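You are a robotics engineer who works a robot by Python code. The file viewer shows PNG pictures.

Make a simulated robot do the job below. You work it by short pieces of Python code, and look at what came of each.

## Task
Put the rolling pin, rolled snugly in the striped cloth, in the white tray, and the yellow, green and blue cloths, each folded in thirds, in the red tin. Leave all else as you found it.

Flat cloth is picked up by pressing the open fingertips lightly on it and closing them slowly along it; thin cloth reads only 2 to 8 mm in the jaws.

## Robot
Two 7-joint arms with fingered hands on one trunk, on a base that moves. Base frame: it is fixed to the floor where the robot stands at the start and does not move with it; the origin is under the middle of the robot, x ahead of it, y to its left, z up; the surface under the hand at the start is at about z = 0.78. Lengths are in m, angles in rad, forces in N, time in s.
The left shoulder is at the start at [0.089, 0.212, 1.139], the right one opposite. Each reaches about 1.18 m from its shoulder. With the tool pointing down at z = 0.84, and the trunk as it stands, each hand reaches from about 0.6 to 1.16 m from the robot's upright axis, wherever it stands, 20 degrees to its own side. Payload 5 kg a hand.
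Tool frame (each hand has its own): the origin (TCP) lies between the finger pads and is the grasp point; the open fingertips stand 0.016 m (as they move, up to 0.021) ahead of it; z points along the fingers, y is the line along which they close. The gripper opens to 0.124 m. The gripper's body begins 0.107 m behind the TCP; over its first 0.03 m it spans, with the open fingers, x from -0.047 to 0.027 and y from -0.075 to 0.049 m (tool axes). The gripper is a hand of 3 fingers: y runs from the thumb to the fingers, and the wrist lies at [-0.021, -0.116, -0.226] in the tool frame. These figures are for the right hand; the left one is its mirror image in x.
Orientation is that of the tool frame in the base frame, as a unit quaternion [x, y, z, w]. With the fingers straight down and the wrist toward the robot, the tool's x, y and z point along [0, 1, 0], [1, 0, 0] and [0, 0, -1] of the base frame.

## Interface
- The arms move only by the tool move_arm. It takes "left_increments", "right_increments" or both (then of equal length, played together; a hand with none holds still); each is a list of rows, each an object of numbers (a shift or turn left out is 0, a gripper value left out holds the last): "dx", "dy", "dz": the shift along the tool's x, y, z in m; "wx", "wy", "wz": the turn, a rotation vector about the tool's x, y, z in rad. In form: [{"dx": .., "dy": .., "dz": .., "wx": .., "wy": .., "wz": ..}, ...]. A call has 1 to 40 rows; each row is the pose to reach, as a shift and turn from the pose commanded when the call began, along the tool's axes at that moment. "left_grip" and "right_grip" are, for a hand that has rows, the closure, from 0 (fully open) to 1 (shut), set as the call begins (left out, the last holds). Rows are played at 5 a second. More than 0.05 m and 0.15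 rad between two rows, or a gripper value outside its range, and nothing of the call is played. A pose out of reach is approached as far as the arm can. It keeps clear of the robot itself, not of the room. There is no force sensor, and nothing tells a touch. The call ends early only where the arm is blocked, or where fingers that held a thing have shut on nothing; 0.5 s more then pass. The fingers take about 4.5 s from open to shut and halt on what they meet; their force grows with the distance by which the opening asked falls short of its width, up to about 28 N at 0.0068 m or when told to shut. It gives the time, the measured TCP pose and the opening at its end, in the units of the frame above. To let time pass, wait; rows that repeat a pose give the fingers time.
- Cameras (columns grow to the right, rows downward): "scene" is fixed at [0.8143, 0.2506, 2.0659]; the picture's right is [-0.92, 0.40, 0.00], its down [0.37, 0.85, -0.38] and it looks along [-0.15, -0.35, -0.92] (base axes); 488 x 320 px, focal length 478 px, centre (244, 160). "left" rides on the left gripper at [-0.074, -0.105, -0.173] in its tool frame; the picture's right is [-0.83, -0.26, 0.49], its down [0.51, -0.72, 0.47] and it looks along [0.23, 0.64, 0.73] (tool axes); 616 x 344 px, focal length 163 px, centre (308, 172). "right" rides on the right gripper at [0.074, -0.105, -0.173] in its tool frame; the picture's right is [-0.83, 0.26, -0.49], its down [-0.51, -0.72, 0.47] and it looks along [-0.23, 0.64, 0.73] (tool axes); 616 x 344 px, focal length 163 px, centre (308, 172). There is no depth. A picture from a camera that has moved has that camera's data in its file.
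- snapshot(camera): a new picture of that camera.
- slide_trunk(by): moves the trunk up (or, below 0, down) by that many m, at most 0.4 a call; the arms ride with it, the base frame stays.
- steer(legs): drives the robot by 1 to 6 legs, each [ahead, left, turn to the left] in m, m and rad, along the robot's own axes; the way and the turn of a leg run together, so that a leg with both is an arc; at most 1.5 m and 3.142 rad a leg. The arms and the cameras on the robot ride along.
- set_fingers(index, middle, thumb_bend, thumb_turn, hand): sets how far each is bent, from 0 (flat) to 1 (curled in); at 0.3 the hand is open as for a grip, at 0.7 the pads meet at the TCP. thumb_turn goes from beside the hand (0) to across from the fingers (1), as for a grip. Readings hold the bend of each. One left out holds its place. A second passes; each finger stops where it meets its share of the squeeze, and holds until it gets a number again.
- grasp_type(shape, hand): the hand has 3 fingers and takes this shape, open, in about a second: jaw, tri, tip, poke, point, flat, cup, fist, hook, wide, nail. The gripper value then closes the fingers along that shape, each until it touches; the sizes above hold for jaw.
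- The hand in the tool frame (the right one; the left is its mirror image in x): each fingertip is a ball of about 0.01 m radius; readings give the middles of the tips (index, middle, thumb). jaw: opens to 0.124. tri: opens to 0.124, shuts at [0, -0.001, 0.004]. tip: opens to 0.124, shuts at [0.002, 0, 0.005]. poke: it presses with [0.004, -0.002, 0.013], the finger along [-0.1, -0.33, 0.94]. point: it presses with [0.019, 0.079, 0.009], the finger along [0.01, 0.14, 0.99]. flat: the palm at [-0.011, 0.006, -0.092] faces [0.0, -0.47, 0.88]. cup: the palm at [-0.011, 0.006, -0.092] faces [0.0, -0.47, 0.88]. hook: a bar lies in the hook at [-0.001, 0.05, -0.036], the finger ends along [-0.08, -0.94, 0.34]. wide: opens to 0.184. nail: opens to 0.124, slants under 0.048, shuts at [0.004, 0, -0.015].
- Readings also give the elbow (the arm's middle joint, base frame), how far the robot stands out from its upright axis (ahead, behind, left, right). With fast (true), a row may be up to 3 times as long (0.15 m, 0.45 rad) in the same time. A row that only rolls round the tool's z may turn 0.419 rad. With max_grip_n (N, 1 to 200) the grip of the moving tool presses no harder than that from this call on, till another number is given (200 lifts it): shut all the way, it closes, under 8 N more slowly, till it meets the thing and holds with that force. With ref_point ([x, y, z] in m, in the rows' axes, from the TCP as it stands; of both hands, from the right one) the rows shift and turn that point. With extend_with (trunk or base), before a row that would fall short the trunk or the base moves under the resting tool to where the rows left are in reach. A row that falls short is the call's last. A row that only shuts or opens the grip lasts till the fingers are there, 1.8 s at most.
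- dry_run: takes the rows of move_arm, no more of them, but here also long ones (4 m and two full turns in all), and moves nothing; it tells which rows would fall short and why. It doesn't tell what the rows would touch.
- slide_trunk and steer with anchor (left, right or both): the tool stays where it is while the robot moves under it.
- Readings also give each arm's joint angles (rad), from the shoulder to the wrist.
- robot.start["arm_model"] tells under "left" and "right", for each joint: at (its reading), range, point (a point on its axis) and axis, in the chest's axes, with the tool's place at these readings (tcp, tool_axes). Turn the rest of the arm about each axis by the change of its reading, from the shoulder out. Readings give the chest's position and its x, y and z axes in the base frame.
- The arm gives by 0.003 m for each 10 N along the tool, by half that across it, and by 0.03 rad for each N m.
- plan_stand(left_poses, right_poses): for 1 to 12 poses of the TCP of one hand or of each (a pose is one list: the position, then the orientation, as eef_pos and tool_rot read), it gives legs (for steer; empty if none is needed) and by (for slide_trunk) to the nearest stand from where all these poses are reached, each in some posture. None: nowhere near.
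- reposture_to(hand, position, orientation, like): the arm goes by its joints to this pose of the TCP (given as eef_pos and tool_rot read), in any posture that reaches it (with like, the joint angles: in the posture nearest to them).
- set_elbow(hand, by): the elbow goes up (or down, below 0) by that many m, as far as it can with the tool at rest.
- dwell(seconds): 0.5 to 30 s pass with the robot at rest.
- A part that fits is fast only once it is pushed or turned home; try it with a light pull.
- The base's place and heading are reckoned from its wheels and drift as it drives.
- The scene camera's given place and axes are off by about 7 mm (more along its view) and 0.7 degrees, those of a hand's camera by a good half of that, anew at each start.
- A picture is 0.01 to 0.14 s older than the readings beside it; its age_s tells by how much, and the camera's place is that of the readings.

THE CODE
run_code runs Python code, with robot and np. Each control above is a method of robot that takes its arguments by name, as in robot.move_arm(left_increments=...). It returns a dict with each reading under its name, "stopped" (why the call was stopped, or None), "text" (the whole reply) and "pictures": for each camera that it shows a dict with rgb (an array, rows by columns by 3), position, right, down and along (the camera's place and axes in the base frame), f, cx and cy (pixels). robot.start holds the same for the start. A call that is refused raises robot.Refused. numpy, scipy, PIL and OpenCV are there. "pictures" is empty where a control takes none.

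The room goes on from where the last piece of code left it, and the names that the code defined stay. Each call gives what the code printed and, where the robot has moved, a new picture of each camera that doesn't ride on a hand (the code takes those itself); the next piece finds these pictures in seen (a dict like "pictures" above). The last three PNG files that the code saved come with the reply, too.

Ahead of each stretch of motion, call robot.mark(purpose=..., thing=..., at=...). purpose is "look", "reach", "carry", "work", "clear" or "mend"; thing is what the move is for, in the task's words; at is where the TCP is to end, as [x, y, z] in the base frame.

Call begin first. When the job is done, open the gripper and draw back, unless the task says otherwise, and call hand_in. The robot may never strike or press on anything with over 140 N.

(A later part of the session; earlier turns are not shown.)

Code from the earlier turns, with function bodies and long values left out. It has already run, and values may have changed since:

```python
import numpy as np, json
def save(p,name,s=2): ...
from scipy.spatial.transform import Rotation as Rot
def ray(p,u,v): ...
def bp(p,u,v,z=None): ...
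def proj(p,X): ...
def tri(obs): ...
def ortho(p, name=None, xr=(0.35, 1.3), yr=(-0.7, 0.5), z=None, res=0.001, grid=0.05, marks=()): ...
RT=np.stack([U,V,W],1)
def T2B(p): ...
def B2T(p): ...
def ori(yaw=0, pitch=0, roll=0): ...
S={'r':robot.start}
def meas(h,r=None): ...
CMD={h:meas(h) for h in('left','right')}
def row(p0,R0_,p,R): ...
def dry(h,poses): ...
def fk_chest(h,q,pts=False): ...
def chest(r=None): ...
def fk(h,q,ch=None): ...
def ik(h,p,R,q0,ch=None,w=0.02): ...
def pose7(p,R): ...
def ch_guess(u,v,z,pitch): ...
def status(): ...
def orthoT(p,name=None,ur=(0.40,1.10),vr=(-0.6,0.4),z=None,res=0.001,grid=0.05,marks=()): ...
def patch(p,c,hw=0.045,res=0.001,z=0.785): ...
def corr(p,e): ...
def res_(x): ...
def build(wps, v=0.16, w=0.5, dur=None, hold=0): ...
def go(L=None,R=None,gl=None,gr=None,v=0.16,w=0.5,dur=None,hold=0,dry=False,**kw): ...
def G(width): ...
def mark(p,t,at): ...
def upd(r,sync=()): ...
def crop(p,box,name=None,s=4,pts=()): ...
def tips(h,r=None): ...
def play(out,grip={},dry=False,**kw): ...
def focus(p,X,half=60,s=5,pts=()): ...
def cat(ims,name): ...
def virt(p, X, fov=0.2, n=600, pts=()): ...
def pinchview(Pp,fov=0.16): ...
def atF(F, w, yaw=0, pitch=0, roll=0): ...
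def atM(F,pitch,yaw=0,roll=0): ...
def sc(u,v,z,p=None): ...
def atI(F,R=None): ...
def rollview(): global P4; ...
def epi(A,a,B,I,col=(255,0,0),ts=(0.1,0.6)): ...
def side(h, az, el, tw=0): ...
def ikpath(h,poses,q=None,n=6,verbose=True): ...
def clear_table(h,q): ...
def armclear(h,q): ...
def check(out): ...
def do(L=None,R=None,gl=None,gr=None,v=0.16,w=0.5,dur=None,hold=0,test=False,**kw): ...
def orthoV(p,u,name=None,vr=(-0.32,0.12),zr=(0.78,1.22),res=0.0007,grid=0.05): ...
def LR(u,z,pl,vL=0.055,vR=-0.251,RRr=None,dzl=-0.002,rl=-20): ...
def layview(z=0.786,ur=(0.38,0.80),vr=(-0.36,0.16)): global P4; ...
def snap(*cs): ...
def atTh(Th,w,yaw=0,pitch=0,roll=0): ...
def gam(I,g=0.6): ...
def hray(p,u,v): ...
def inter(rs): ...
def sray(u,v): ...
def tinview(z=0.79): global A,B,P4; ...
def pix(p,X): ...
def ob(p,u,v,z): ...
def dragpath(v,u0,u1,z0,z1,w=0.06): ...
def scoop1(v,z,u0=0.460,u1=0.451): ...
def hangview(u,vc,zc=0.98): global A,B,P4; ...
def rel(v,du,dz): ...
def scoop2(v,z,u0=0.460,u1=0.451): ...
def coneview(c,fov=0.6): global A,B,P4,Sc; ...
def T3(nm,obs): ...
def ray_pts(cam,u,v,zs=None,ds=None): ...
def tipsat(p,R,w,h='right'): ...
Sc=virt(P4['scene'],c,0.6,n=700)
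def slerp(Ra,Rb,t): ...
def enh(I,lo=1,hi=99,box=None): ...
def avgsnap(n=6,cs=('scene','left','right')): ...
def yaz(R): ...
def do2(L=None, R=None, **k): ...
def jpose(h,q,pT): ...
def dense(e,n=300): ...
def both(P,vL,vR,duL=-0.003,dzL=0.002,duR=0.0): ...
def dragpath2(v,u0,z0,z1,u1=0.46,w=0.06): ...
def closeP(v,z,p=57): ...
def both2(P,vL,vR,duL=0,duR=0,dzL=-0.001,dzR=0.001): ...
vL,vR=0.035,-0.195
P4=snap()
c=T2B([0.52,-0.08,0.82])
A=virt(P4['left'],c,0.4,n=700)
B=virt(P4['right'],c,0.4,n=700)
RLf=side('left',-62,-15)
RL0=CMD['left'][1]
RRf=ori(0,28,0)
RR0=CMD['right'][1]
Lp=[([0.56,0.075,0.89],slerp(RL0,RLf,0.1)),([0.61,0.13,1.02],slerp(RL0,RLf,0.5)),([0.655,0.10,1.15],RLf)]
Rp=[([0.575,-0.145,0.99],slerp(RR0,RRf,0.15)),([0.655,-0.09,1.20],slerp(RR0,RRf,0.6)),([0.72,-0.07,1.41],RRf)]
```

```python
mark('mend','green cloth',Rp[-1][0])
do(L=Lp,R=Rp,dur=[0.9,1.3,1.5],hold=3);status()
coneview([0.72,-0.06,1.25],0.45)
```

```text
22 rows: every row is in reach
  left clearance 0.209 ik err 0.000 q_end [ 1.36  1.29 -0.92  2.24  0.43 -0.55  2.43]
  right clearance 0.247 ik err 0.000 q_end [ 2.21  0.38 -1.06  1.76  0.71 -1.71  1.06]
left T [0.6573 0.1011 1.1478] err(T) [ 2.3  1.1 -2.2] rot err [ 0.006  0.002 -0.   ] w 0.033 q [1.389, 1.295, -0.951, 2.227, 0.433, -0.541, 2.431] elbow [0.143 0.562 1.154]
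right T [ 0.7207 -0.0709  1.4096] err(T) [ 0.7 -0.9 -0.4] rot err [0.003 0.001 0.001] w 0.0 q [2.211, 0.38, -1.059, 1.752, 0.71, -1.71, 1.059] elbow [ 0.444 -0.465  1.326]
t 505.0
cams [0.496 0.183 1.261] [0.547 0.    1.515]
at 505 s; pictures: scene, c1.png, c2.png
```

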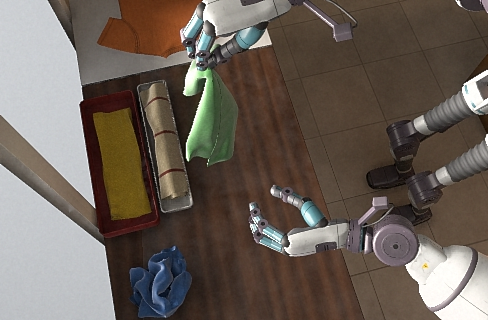

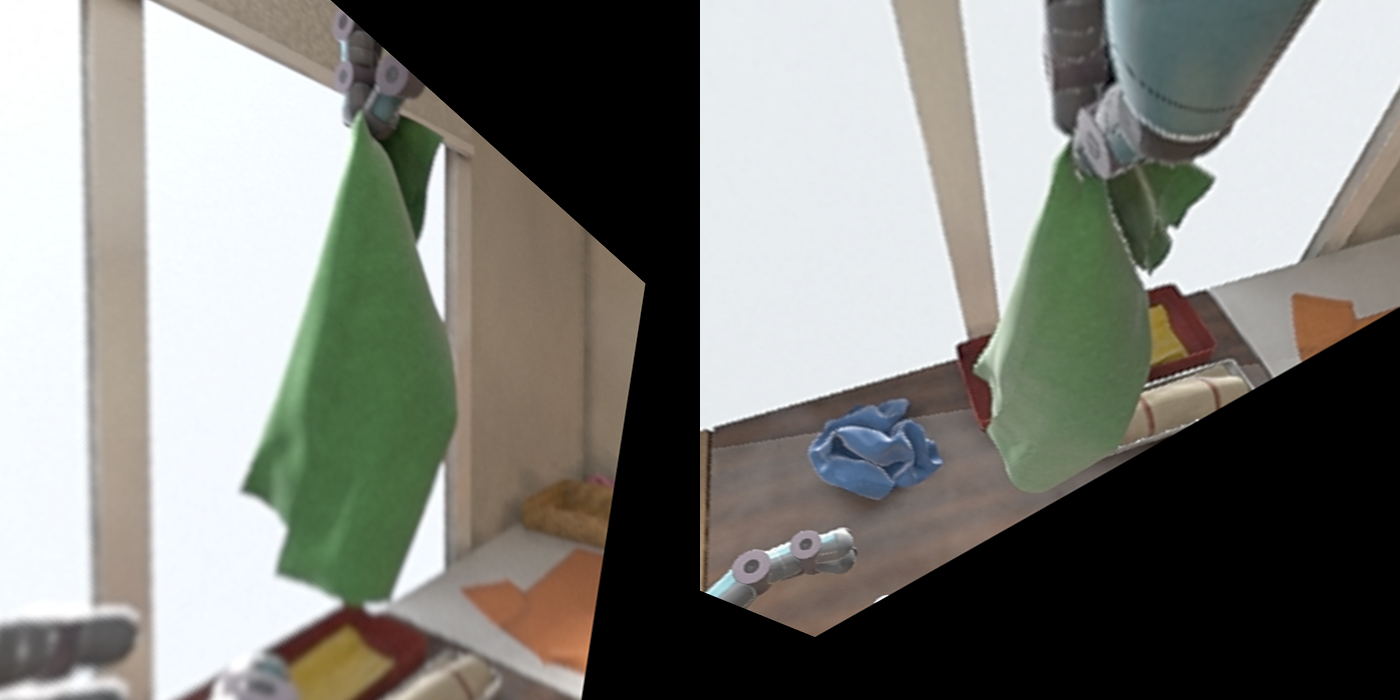

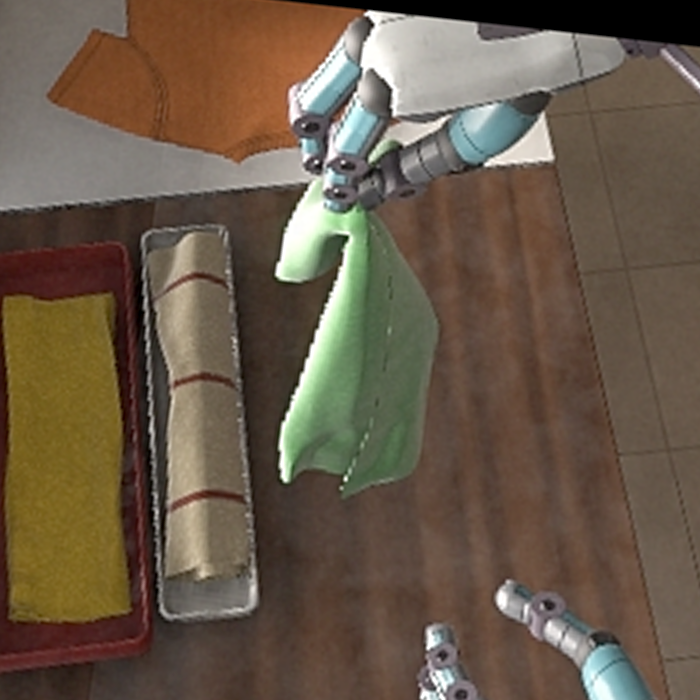

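```python
T3('corner',[(A.cam,278,572),(Sc.cam,343,496)])
T3('apexend',[(A.cam,240,490),(Sc.cam,285,484)])
T3('fold2end',[(A.cam,388,598),(Sc.cam,412,475)])
T3('cross',[(A.cam,290,527),(Sc.cam,345,472)])
c=T2B([0.72,-0.03,1.14]);A2=virt(P4['left'],c,0.16,n=700);B2=virt(P4['right'],c,0.16,n=700);S2=virt(P4['scene'],c,0.16,n=700)
cat([enh(A2),gam(B2,0.9)],'c1.png');S2.save('c2.png');PA=P4
```

```text
corner [ 0.731 -0.011  1.119] [0.0019 0.0019]
apexend [ 0.77 -0.01  1.16] [0.0001 0.0001]
fold2end [ 0.675 -0.033  1.112] [0.0066 0.0066]
cross [ 0.729 -0.019  1.145] [0.0018 0.0018]
at 505 s; pictures: c1.png, c2.png
```

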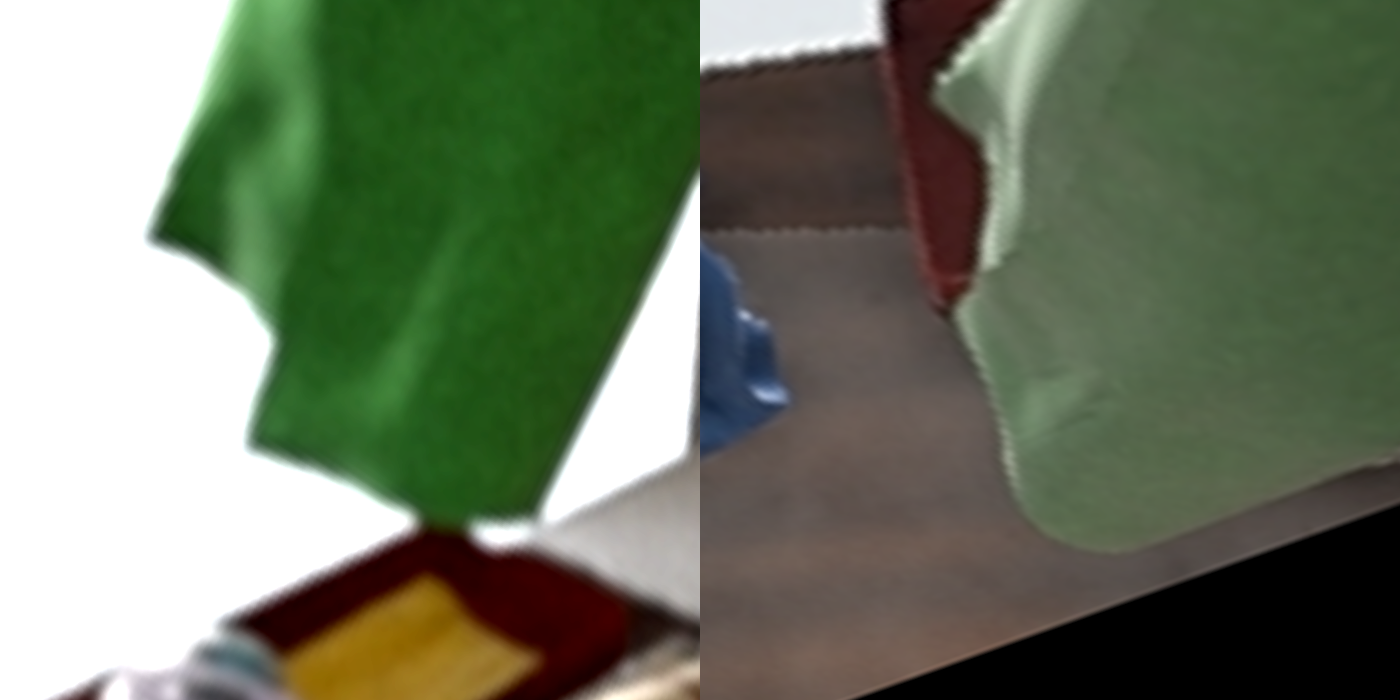

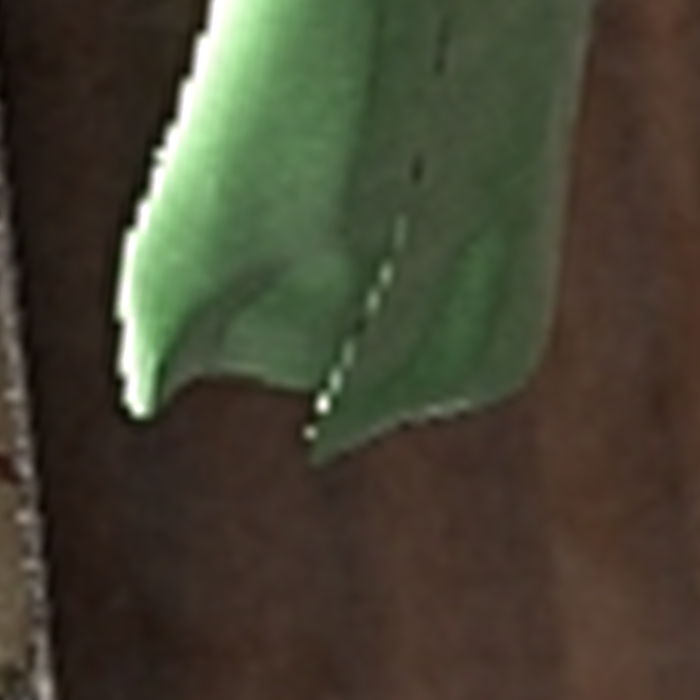

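```python
Rl=side('left',-79,8);zl=(RT.T@Rl)[:,2];t_=np.array([0.706,-0.055,1.132]);RL0=CMD['left'][1]
Lp=[(t_-0.10*zl,Rl)];Rp=[([0.76,-0.06,1.41],ori(80,28))]
q=ikpath('left',Lp+[(t_,Rl)],n=10);q=ikpath('right',Rp,n=10)
mark('mend','green cloth',t_)
do(L=Lp,R=Rp,dur=[2.6],gl=G(0.028),hold=3);status()
P4=snap();c=T2B([0.70,-0.04,1.14]);A2=virt(P4['left'],c,0.18,n=700);B2=virt(P4['right'],c,0.18,n=700);S2=virt(P4['scene'],c,0.18,n=700)
cat([gam(A2,0.7),gam(B2,0.9)],'c1.png');S2.save('c2.png')
```

```text
left [ 1.09  1.03 -0.75  1.97  0.22 -0.    2.58] 0.0 0.0 elb [0.18 0.51 1.03] wr [0.53 0.24 1.07]
left [ 1.2   0.85 -0.83  1.96  0.19 -0.17  2.54] 0.0 0.0 elb [0.24 0.45 1.  ] wr [0.55 0.14 1.08]
right [ 2.03  0.29 -0.66  1.14  1.76 -1.41 -0.52] 0.0 0.0 elb [ 0.46 -0.43  1.25] wr [ 0.74 -0.27  1.55]
16 rows: every row is in reach
  left clearance 0.185 ik err 0.000 q_end [ 1.09  1.03 -0.75  1.97  0.23 -0.    2.57]
  right clearance 0.388 ik err 0.000 q_end [ 2.02  0.28 -0.64  1.14  1.74 -1.43 -0.52]
left T [0.6897 0.0427 1.116 ] err(T) [ 2.6  0.5 -2.1] rot err [ 0.002  0.002 -0.007] w 0.0284 q [1.11, 1.03, -0.766, 1.96, 0.234, 0.0, 2.574] elbow [0.184 0.507 1.033]
right T [ 0.7603 -0.0603  1.4096] err(T) [ 0.3 -0.3 -0.4] rot err [-0.006  0.004  0.006] w 0.0 q [2.047, 0.309, -0.703, 1.141, 1.803, -1.382, -0.527] elbow [ 0.46 -0.44  1.26]
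t 509.2
at 510 s; pictures: scene, c1.png, c2.png
```

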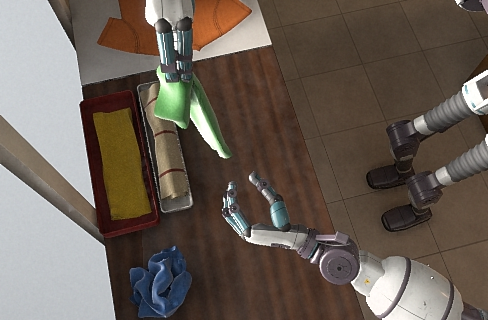

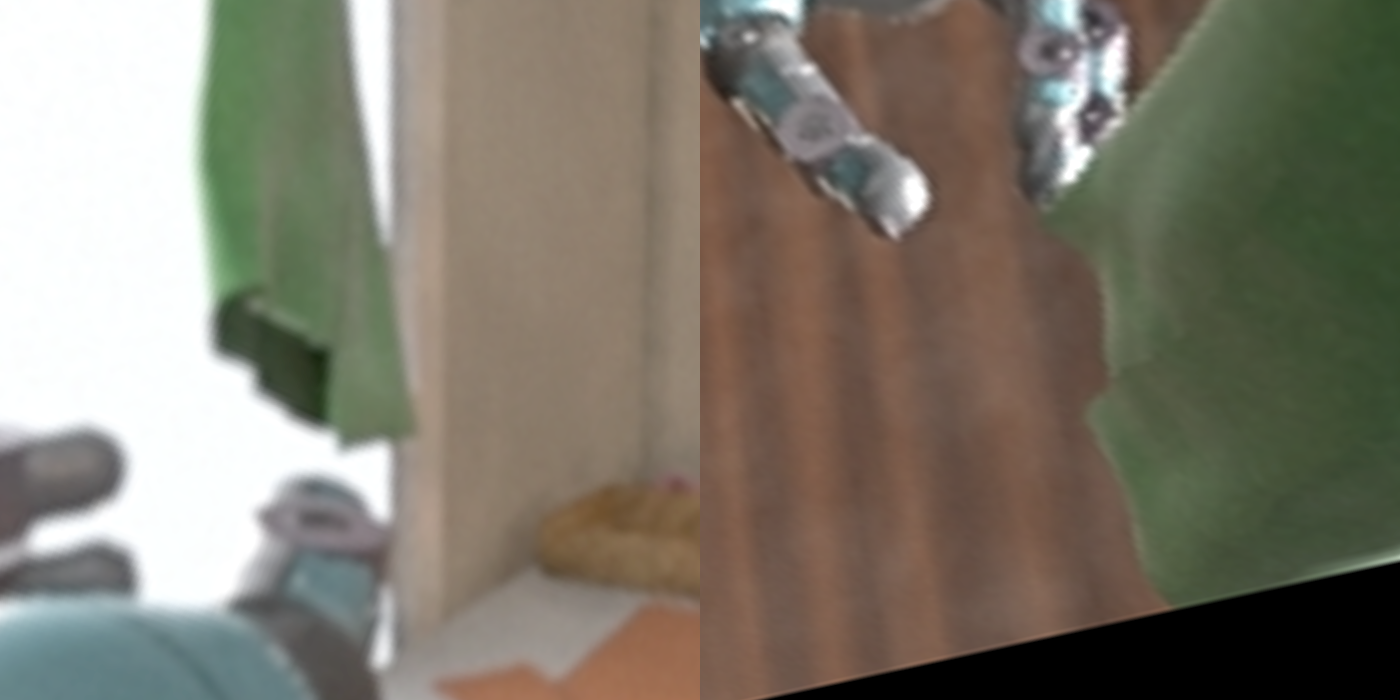

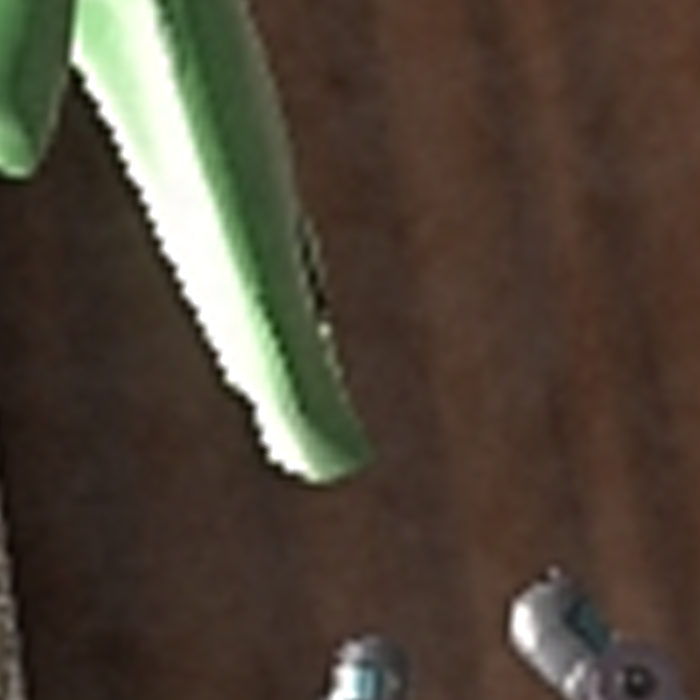

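```python
XC=T3('corner LR',[(A2.cam,340,446),(B2.cam,388,412)])
T3('corner LS',[(A2.cam,340,446),(S2.cam,335,365)])
T3('apex LR',[(A2.cam,255,295),(B2.cam,340,213)])
T3('apex LS',[(A2.cam,255,295),(S2.cam,372,462)])
T3('tube LS',[(A2.cam,215,345),(S2.cam,268,455)])
for nm,p in(('L',(A2.cam,340,446)),('R',(B2.cam,388,412))):
    o,d=ray(*p);print(nm,np.round(B2T(o),3),np.round(RT.T@d,3),np.round(B2T(o+d*((XC-o)@d)),4))
# predicted from the earlier measurement, turned by 80 deg
Rz=Rot.from_euler('z',80,degrees=True).as_matrix()
for nm,x in(('corner',[0.731,-0.011,1.119]),('apex',[0.77,-0.01,1.16]),('fold2',[0.675,-0.033,1.112]),('cross',[0.729,-0.019,1.145])):
    y=Rz@(np.array(x)-[0.7207,-0.0709,0])+[0.7603,-0.0603,0];print(nm,np.round(y,3),np.round(proj(A2.cam,T2B(y))[0]),np.round(proj(B2.cam,T2B(y))[0]),np.round(proj(S2.cam,T2B(y))[0]))
c=T2B([0.70,-0.04,1.13]);cat([enh(virt(P4['left'],c,0.09,n=700)),enh(virt(P4['right'],c,0.12,n=700))],'c1.png')
```

```text
corner LR [ 0.708 -0.048  1.113] [0.0005 0.0005]
corner LS [ 0.704 -0.046  1.114] [0.0022 0.0022]
apex LR [ 0.705 -0.007  1.155] [0.0009 0.0009]
apex LS [ 0.701 -0.002  1.155] [0.0006 0.0006]
tube LS [ 0.725 -0.014  1.142] [0.0009 0.0009]
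L [0.553 0.2   1.163] [ 0.522 -0.836 -0.168] [ 0.7081 -0.048   1.1132]
R [ 0.662 -0.221  1.514] [ 0.108  0.395 -0.912] [ 0.7089 -0.0476  1.1135]
corner [ 0.703 -0.04   1.119] [339. 430.] [361. 382.] [338. 385.]
apex [ 7.09e-01 -1.00e-03  1.16e+00] [229. 273.] [353. 177.] [340. 463.]
fold2 [ 0.715 -0.099  1.112] [407. 424.] [454. 587.] [260. 205.]
cross [ 0.711 -0.043  1.145] [322. 329.] [393. 344.] [307. 337.]
at 510 s; pictures: c1.png
```

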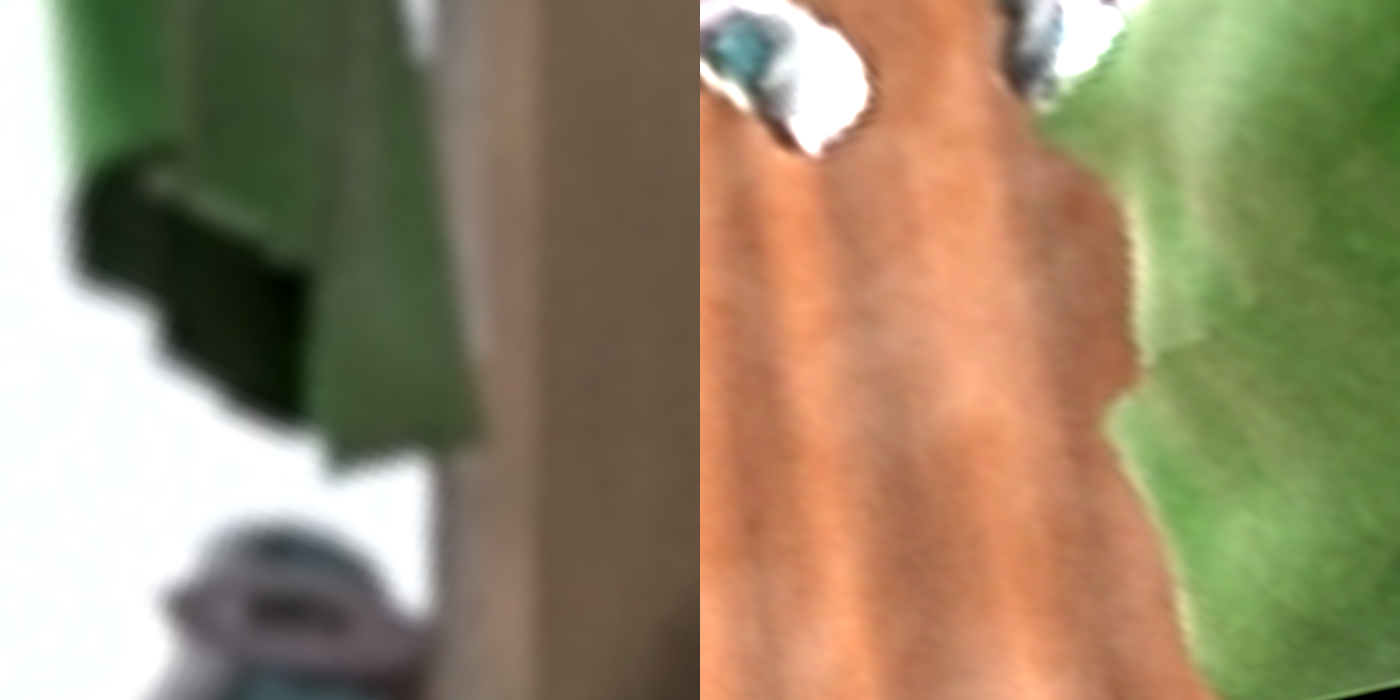

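```python
eS=[(300,478),(268,458),(252,420),(250,402),(224,378),(190,300),(150,215),(110,130),(75,65)]
for a in [(215,345),(250,368),(258,385),(290,405),(328,425)]:
    best=min(((tri([(A2.cam,*a),(S2.cam,*b)]),b) for b in dense(eS)),key=lambda x:x[0][1][0]);print(a,np.round(B2T(best[0][0]),3),round(best[0][1][0],4),np.round(best[1]))
eR=[(388,412),(410,450),(435,515),(445,570),(470,610)]
for a in [(340,446),(365,440),(390,437),(415,432)]:
    best=min(((tri([(A2.cam,*a),(B2.cam,*b)]),b) for b in dense(eR)),key=lambda x:x[0][1][0]);print('top',a,np.round(B2T(best[0][0]),3),round(best[0][1][0],4),np.round(best[1]))
eR=[(340,213),(385,245),(402,280),(408,330),(408,375)]
for a in [(255,295),(270,312),(300,330),(328,345)]:
    best=min(((tri([(A2.cam,*a),(B2.cam,*b)]),b) for b in dense(eR)),key=lambda x:x[0][1][0]);print('inner',a,np.round(B2T(best[0][0]),3),round(best[0][1][0],4),np.round(best[1]))
for x in tips('left'): print(np.round(B2T(x),4),np.round(proj(A2.cam,x)[0]),np.round(proj(B2.cam,x)[0]),np.round(proj(S2.cam,x)[0]))
```

```text
(215, 345) [ 0.727 -0.018  1.142] 0.0 [260. 440.]
(250, 368) [ 0.733 -0.042  1.134] 0.0 [222. 373.]
(258, 385) [ 0.734 -0.046  1.128] 0.0 [219. 367.]
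(290, 405) [ 0.737 -0.066  1.12 ] 0.0 [195. 311.]
(328, 425) [ 0.743 -0.097  1.11 ] 0.0 [156. 229.]
top (340, 446) [ 0.71  -0.051  1.112] 0.0 [396. 425.]
top (365, 440) [ 0.714 -0.071  1.111] 0.0 [426. 492.]
top (390, 437) [ 0.714 -0.087  1.11 ] 0.0 [441. 547.]
top (415, 432) [ 0.717 -0.105  1.109] 0.0011 [470. 610.]
inner (255, 295) [ 0.714 -0.019  1.154] 0.0006 [385. 245.]
inner (270, 312) [ 0.716 -0.027  1.15 ] 0.0 [401. 277.]
inner (300, 330) [ 0.715 -0.04   1.145] 0.0 [408. 329.]
inner (328, 345) [ 0.713 -0.05   1.14 ] 0.0 [408. 374.]
[0.7143 0.0441 1.1243] [ 69. 455.] [338. 110.] [348. 684.]
[0.713  0.0399 1.1004] [ 92. 568.] [337. 168.] [350. 699.]
[0.6655 0.0347 1.1168] [298. 511.] [179. 181.] [531. 630.]
at 510 s; pictures: none, as the robot has not moved
```

```python
Rl=side('left',-80,16);M=RT.T@Rl;zl=M[:,2];yl=M[:,1]
tc=np.array([0.711,-0.0585,1.1187])-[0.0026,0.0005,-0.0021];ta=tc-0.0075*yl
do(L=[(ta-0.05*zl-[0,0,0.006],slerp(CMD['left'][1],Rl,0.8)),(ta,Rl)],dur=[0.7,0.9],gl=G(0.02),hold=1);status()
P4=snap();c=T2B([0.71,-0.055,1.125]);A2=virt(P4['left'],c,0.12,n=700);B2=virt(P4['right'],c,0.15,n=700);S2=virt(P4['scene'],c,0.15,n=700)
cat([gam(A2,0.6),gam(B2,0.9)],'c1.png');S2.save('c2.png')
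for x in tips('left'): print(np.round(B2T(x),4),np.round(proj(A2.cam,x)[0]))
```

```text
9 rows: every row is in reach
  left clearance 0.124 ik err 0.000 q_end [ 1.05  0.73 -0.69  1.93  0.16 -0.08  2.51]
left T [ 0.7033 -0.0607  1.1186] err(T) [ 2.3 -0.4 -2.2] rot err [ 0.001 -0.003 -0.002] w 0.0196 q [1.047, 0.728, -0.684, 1.923, 0.199, -0.073, 2.47] elbow [0.228 0.41  0.935]
right T [ 0.7606 -0.0602  1.4092] err(T) [ 0.6 -0.2 -0.8] rot err [-0.006  0.008 -0.001] w 0.0 q [2.049, 0.305, -0.703, 1.134, 1.806, -1.388, -0.534] elbow [ 0.461 -0.438  1.26 ]
t 512.3
[ 0.7238 -0.0598  1.1275] [311. 332.]
[ 0.723  -0.0659  1.105 ] [337. 452.]
[ 0.6827 -0.0666  1.1188] [521. 392.]
at 513 s; pictures: scene, c1.png, c2.png
```

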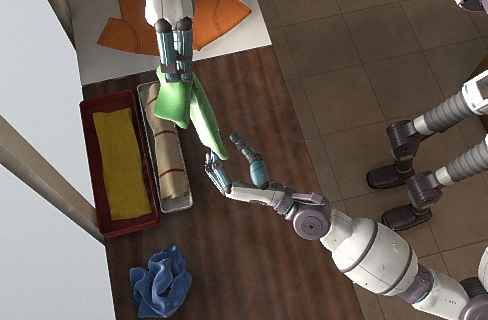

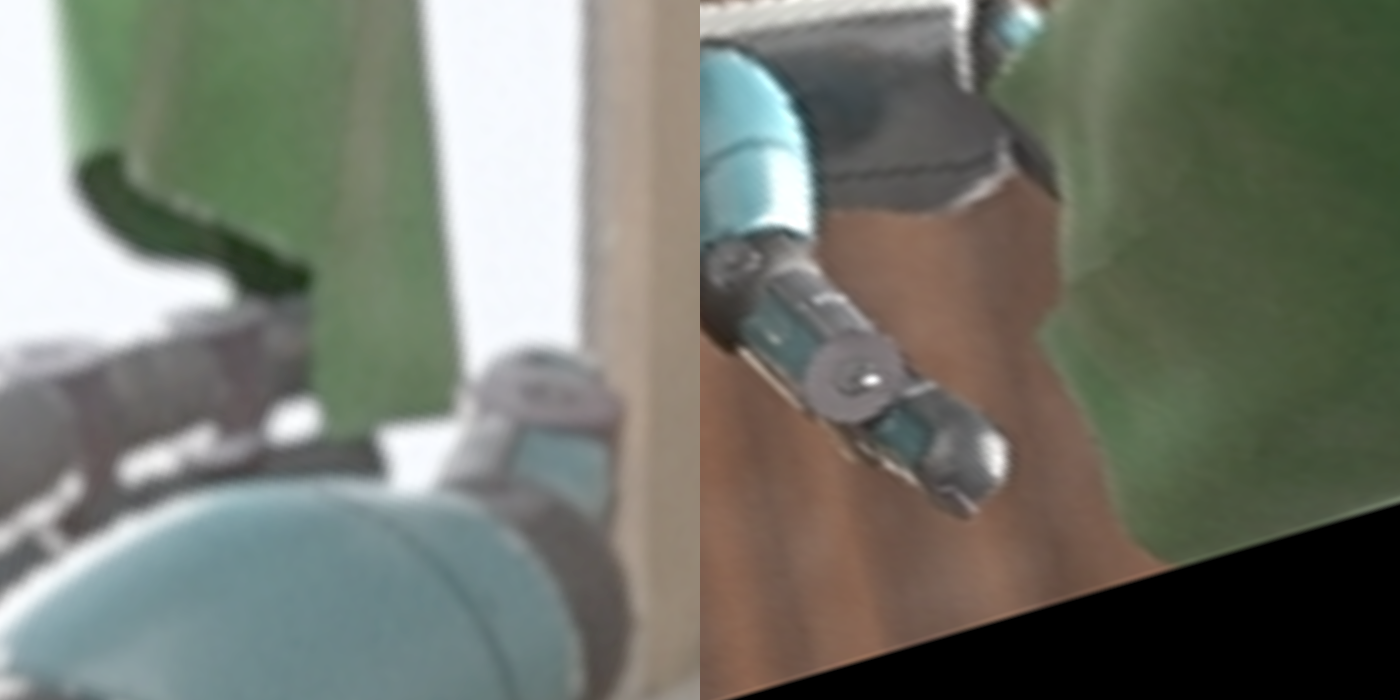

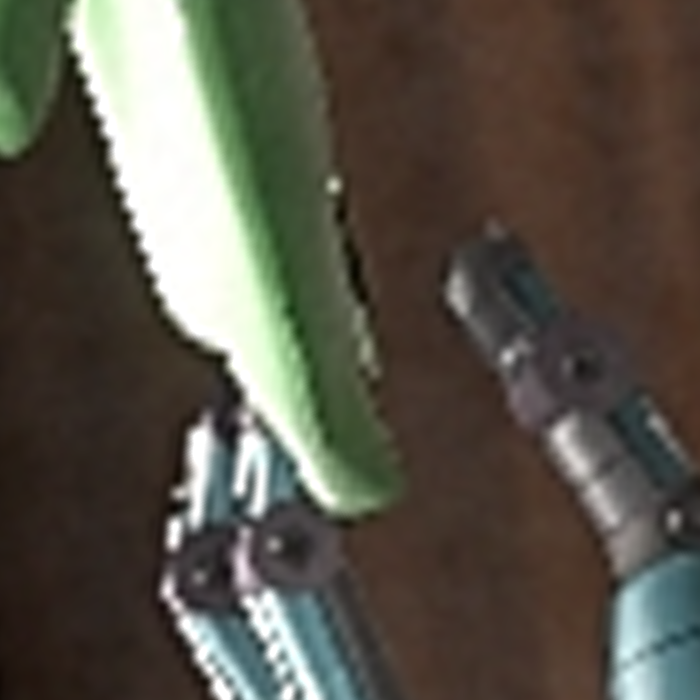

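```python
T3('corner',[(A2.cam,328,440),(B2.cam,335,335)])
do(L=[(tc+0.002*zl,Rl)],dur=[0.6],gl=1,hold=3,max_grip_n=25);status()
P4=snap();A2=virt(P4['left'],c,0.12,n=700);B2=virt(P4['right'],c,0.15,n=700);S2=virt(P4['scene'],c,0.15,n=700)
cat([gam(A2,0.6),gam(B2,0.9)],'c1.png');S2.save('c2.png')
for x in tips('left'): print(np.round(B2T(x),4),np.round(proj(A2.cam,x)[0]))
```

```text
corner [ 0.708 -0.046  1.111] [0.0015 0.0015]
6 rows: every row is in reach
  left clearance 0.126 ik err 0.000 q_end [ 1.06  0.73 -0.69  1.91  0.2  -0.07  2.47]
left T [ 0.7107 -0.0608  1.1194] err(T) [ 1.9  0.1 -2. ] rot err [ 0.    -0.004 -0.003] w 0.0 q [1.063, 0.724, -0.695, 1.904, 0.206, -0.066, 2.468] elbow [0.233 0.408 0.938]
right T [ 0.7604 -0.0601  1.4094] err(T) [ 0.4 -0.1 -0.6] rot err [-0.006  0.008 -0.001] w 0.0 q [2.049, 0.305, -0.702, 1.134, 1.806, -1.388, -0.534] elbow [ 0.461 -0.438  1.26 ]
t 514.5
[ 0.7156 -0.062   1.1305] [351. 316.]
[ 0.7122 -0.0685  1.1059] [389. 450.]
[ 0.7021 -0.0671  1.1183] [429. 387.]
at 515 s; pictures: scene, c1.png, c2.png
```

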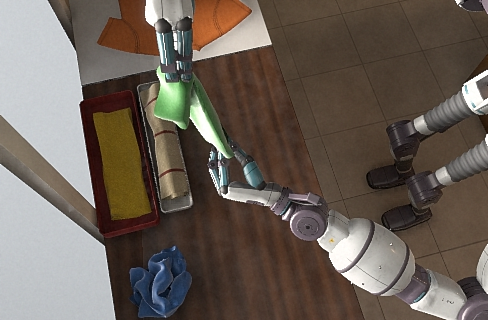

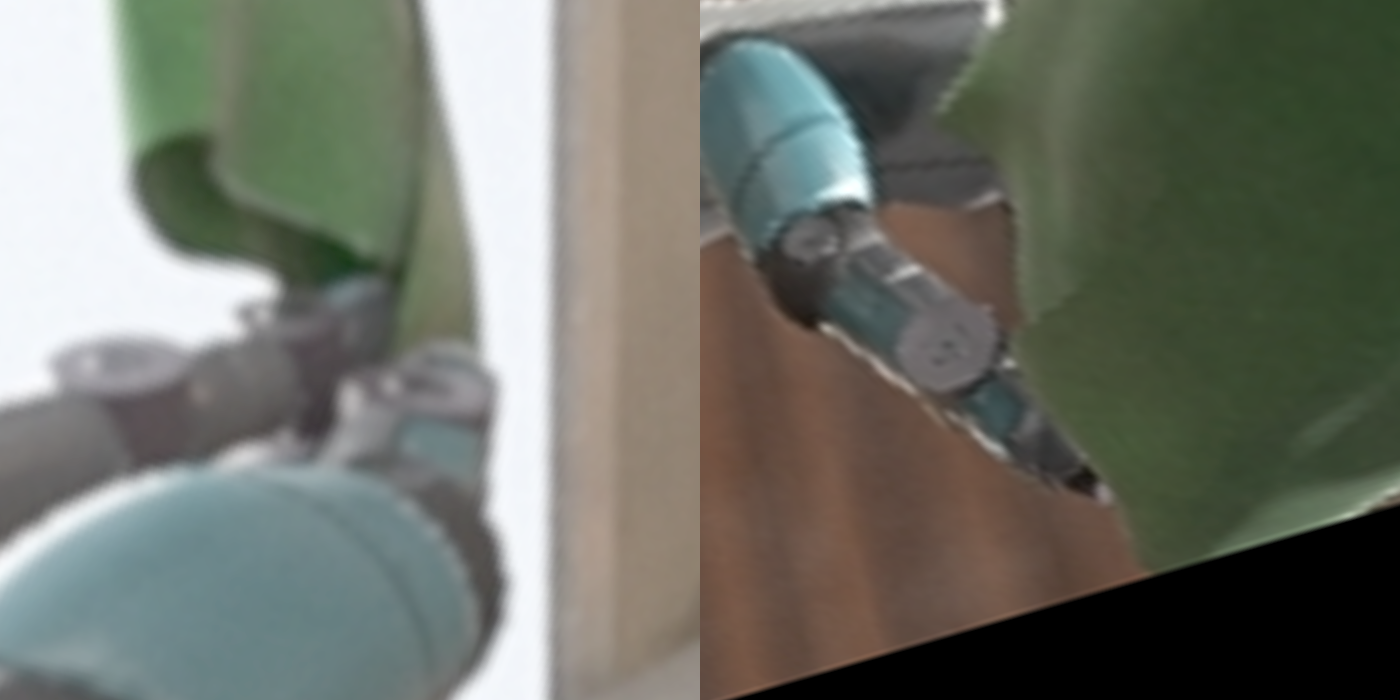

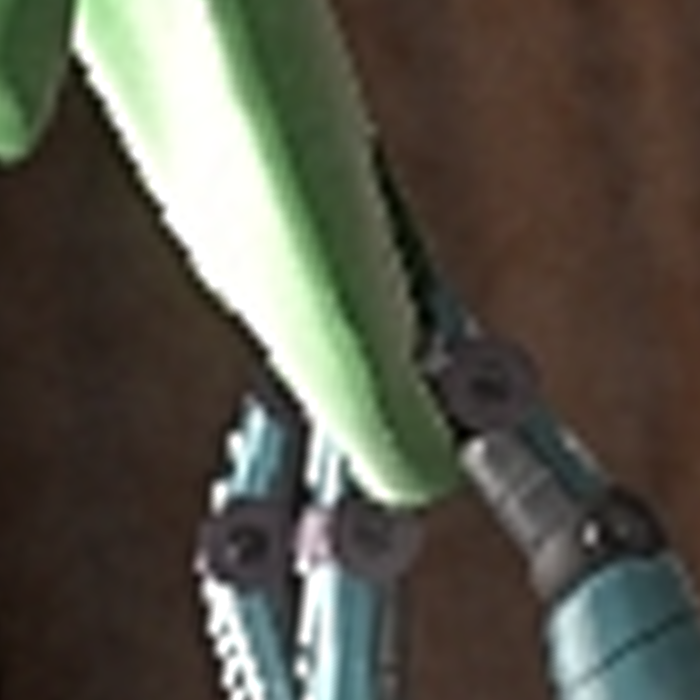

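```python
qa=np.array(S['r']['left_joint angles']);qb=np.array([2.416,0.941,-1.367,1.548,1.99,-0.958,-0.286])
Lall=[]
for f,p in ((0.1,[0.71,-0.005,1.135]),(0.25,[0.71,0.07,1.175]),(0.42,[0.715,0.125,1.24]),(0.6,[0.72,0.14,1.31]),(0.8,[0.725,0.115,1.38]),(1,[0.725,0.085,1.425])):
    P_,q_=jpose('left',qa+(qb-qa)*f,p);Lall.append(P_);print(f,np.round(q_,2),'z',np.round((RT.T@P_[1])[:,2],2),'x',np.round((RT.T@P_[1])[:,0],2))
Lall[-1]=([0.725,0.085,1.425],ori(-55,27,6))
q=ikpath('left',Lall)
RR0=CMD['right'][1];Rm=ori(35,30,-25)
Rp=[([0.755,-0.07,1.395],slerp(RR0,Rm,0.15)),([0.75,-0.085,1.38],slerp(RR0,Rm,0.4)),([0.74,-0.10,1.35],slerp(RR0,Rm,0.7)),([0.73,-0.11,1.32],Rm)]
print([round(np.linalg.norm(np.array(a[0])-b[0]),3) for a,b in zip(Lall,Rp)])
Rr=side('right',85,-8)
Rp2=[([0.728,-0.115,1.322],slerp(Rm,Rr,0.03)),([0.722,-0.135,1.32],slerp(Rm,Rr,0.18)),([0.71,-0.135,1.25],slerp(Rm,Rr,0.6)),([0.70,-0.09,1.165],Rr)]
q=ikpath('right',Rp+Rp2)
do(L=Lall[:4],R=Rp,dur=[0.6,0.6,0.7,0.8],test=True)
```

```text
0.1 [ 1.13  0.9  -0.72  1.97  0.38 -0.16  2.19] z [ 0.24 -0.97  0.05] x [ 0.14 -0.01 -0.99]
0.25 [ 1.31  1.11 -0.79  2.03  0.65 -0.29  1.78] z [ 0.36 -0.89 -0.28] x [ 0.23  0.37 -0.9 ]
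0.42 [ 1.58  1.22 -0.9   2.02  0.96 -0.44  1.31] z [ 0.45 -0.73 -0.52] x [ 0.29  0.67 -0.69]
0.6 [ 1.89  1.2  -1.04  1.94  1.28 -0.6   0.82] z [ 0.46 -0.57 -0.68] x [ 0.38  0.82 -0.43]
0.8 [ 2.19  1.08 -1.19  1.77  1.63 -0.78  0.26] z [ 0.41 -0.44 -0.8 ] x [ 0.57  0.81 -0.15]
1 [ 2.42  0.94 -1.36  1.56  1.99 -0.96 -0.29] z [ 0.35 -0.31 -0.88] x [0.79 0.61 0.1 ]
left [ 1.17  0.92 -0.77  1.97  0.19 -0.15  2.41] 0.0 0.0 elb [0.22 0.47 1.01] wr [0.55 0.18 1.09]
left [ 1.54  1.18 -1.08  2.03  0.3  -0.23  2.21] 0.0 0.0 elb [0.2  0.54 1.15] wr [0.53 0.25 1.18]
left [ 2.08  1.28 -1.5   2.02  0.75 -0.3   1.63] 0.0 0.0 elb [0.18 0.56 1.24] wr [0.52 0.29 1.28]
left [ 2.39  1.25 -1.64  1.94  1.3  -0.42  0.92] 0.0 0.0 elb [0.18 0.55 1.29] wr [0.53 0.29 1.39]
left [ 2.47  1.11 -1.55  1.77  1.76 -0.64  0.24] 0.0 0.0 elb [0.23 0.52 1.33] wr [0.56 0.28 1.49]
left [ 2.47  0.95 -1.44  1.55  2.02 -0.94 -0.29] 0.0 0.0 elb [0.28 0.48 1.36] wr [0.6  0.25 1.57]
[np.float64(0.272), np.float64(0.26), np.float64(0.252), np.float64(0.25)]
right [ 2.01  0.39 -0.74  1.33  1.67 -1.28 -0.38] 0.0 0.0 elb [ 0.45 -0.48  1.24] wr [ 0.7  -0.27  1.54]
right [ 2.    0.49 -0.81  1.56  1.41 -1.18 -0.11] 0.0 0.0 elb [ 0.43 -0.52  1.24] wr [ 0.64 -0.26  1.53]
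right [ 1.98  0.55 -0.9   1.79  1.02 -1.21  0.26] 0.0 0.0 elb [ 0.42 -0.54  1.23] wr [ 0.57 -0.22  1.49]
right [ 1.98  0.54 -1.    1.94  0.64 -1.41  0.54] 0.0 0.0 elb [ 0.42 -0.54  1.22] wr [ 0.52 -0.17  1.45]
right [ 1.97  0.55 -0.97  1.94  0.67 -1.4   0.57] 0.0 0.0 elb [ 0.42 -0.54  1.22] wr [ 0.52 -0.18  1.45]
right [ 1.89  0.6  -0.85  1.94  0.79 -1.35  0.69] 0.0 0.0 elb [ 0.4  -0.56  1.19] wr [ 0.53 -0.23  1.45]
right [ 1.53  0.64 -0.6   1.97  0.97 -1.1   1.08] 0.0 0.0 elb [ 0.35 -0.59  1.06] wr [ 0.56 -0.31  1.35]
right [ 1.14  0.5  -0.45  1.97  1.   -0.79  1.4 ] 0.0 0.0 elb [ 0.28 -0.53  0.92] wr [ 0.56 -0.31  1.18]
14 rows: every row is in reach
  left clearance 0.140 ik err 0.000 q_end [ 2.23  1.24 -1.45  1.94  1.29 -0.48  0.89]
  right clearance 0.360 ik err 0.000 q_end [ 1.95  0.53 -0.96  1.94  0.63 -1.43  0.52]
at 515 s; pictures: scene
```

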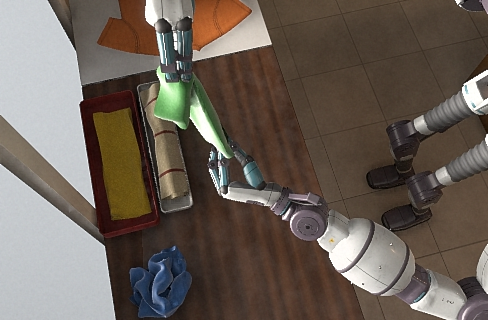

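```python
mark('mend','green cloth',Lall[3][0])
do(L=Lall[:4],R=Rp,dur=[0.7,0.6,0.7,0.8]);status()
coneview([0.72,0.02,1.22],0.5)
```

```text
15 rows: every row is in reach
  left clearance 0.137 ik err 0.000 q_end [ 2.23  1.24 -1.45  1.94  1.3  -0.47  0.89]
  right clearance 0.361 ik err 0.000 q_end [ 1.96  0.53 -0.97  1.94  0.63 -1.43  0.52]
left T [0.7233 0.1409 1.3074] err(T) [ 3.3  0.9 -2.6] rot err [ 0.003 -0.    -0.005] w 0.0 q [2.445, 1.239, -1.714, 1.93, 1.302, -0.4, 0.932] elbow [0.182 0.55  1.302]
right T [ 0.7304 -0.1105  1.3197] err(T) [ 0.4 -0.5 -0.3] rot err [-0.004  0.005 -0.001] w 0.0 q [2.002, 0.559, -1.028, 1.944, 0.653, -1.388, 0.567] elbow [ 0.419 -0.543  1.231]
t 518.4
cams [0.534 0.188 1.392] [ 0.524 -0.088  1.378]
at 519 s; pictures: scene, c1.png, c2.png
```

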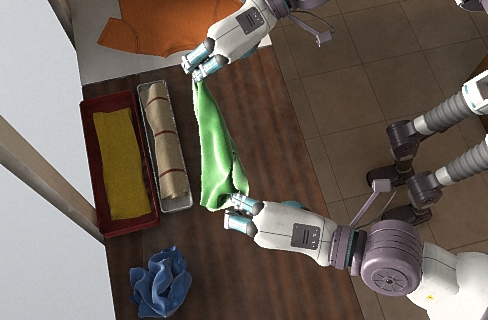

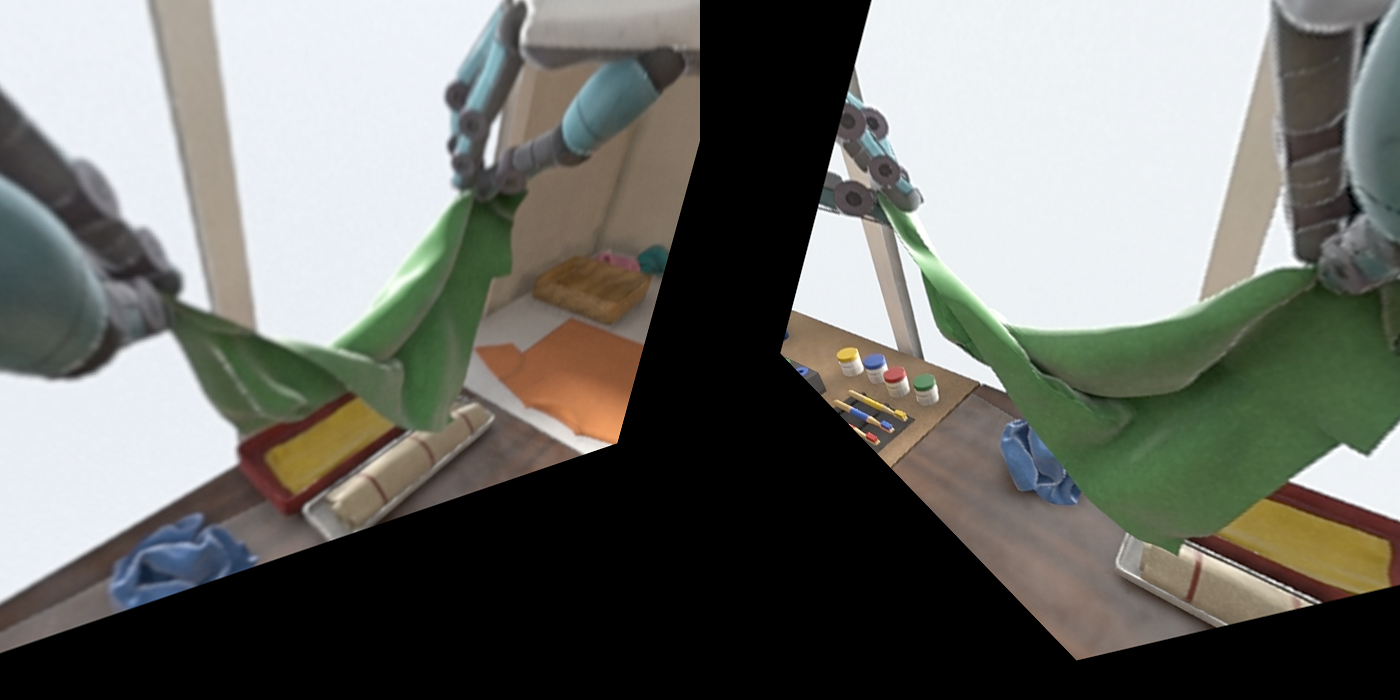

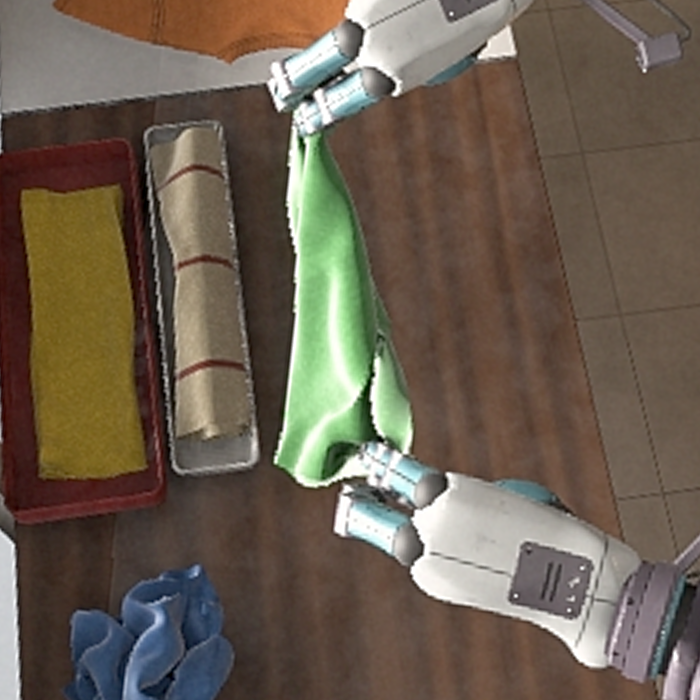

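```python
Lp=[([0.72,0.14,1.315],slerp(Lall[3][1],Lall[4][1],0.08)),([0.722,0.133,1.338],slerp(Lall[3][1],Lall[4][1],0.4)),([0.725,0.105,1.398],slerp(Lall[4][1],Lall[5][1],0.35)),Lall[5]]
mark('mend','green cloth',Lall[5][0])
do(L=Lp,R=Rp2,dur=[0.8,0.6,1.2,1.2],gr=G(0.034),hold=3);status()
coneview([0.72,0.07,1.2],0.55)
```

```text
23 rows: every row is in reach
  left clearance 0.494 ik err 0.000 q_end [ 2.5   0.95 -1.48  1.55  2.05 -0.92 -0.3 ]
  right clearance 0.147 ik err 0.000 q_end [ 1.16  0.53 -0.49  1.97  1.01 -0.76  1.43]
left T [0.7294 0.0861 1.4222] err(T) [ 4.4  1.1 -2.8] rot err [-0.003 -0.007 -0.005] w 0.0 q [2.513, 0.948, -1.51, 1.546, 2.072, -0.904, -0.318] elbow [0.279 0.476 1.375]
right T [ 0.6995 -0.0894  1.1641] err(T) [-0.5  0.6 -0.9] rot err [ 0.004 -0.001 -0.001] w 0.0338 q [1.164, 0.541, -0.499, 1.967, 1.011, -0.749, 1.431] elbow [ 0.285 -0.547  0.931]
t 525.1
cams [0.561 0.173 1.52 ] [ 0.582 -0.243  1.259]
at 526 s; pictures: scene, c1.png, c2.png
```

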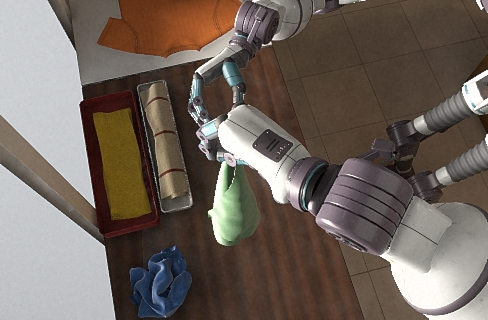

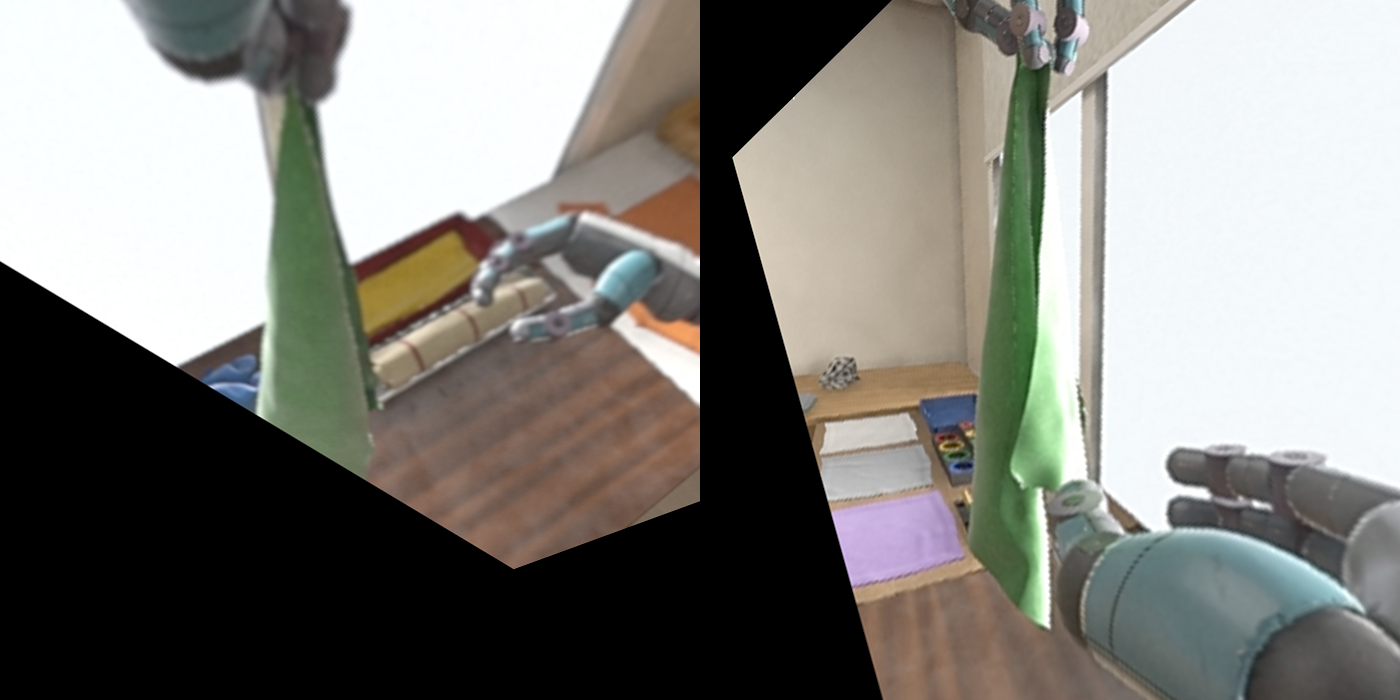

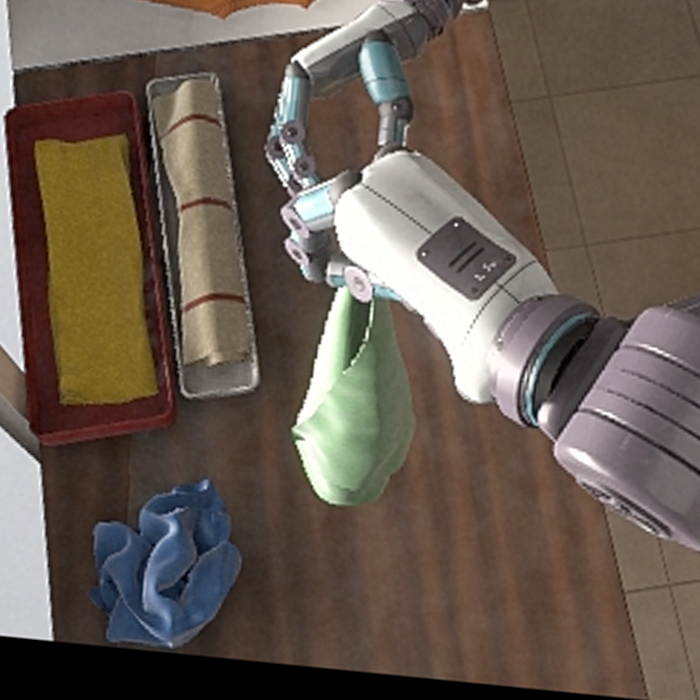

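```python
c=T2B([0.72,0.07,1.14]);A2=virt(P4['left'],c,0.22,n=700);B2=virt(P4['right'],c,0.22,n=700);S2=virt(P4['scene'],c,0.25,n=700)
cat([gam(A2,0.8),gam(B2,1.0)],'c1.png');S2.save('c2.png')
c=T2B([0.73,0.085,1.36]);cat([gam(virt(P4['left'],c,0.16,n=700),0.7),gam(virt(P4['right'],c,0.2,n=700),0.7)],'o1.png')
T3('cR',[(A.cam,379,408),(B.cam,320,485)]);T3('cR2',[(A.cam,379,408),(B.cam,311,465)])
T3('cS',[(Sc.cam,294,432),(B.cam,385,410)]);T3('c3',[(A.cam,372,445),(B.cam,348,627)])
```

```text
cR [0.693 0.052 1.103] [0.0059 0.0059]
cR2 [0.688 0.057 1.118] [0.0061 0.0061]
cS [0.773 0.11  1.132] [0.0003 0.0003]
c3 [0.707 0.047 0.975] [0.0007 0.0007]
at 526 s; pictures: c1.png, c2.png, o1.png
```

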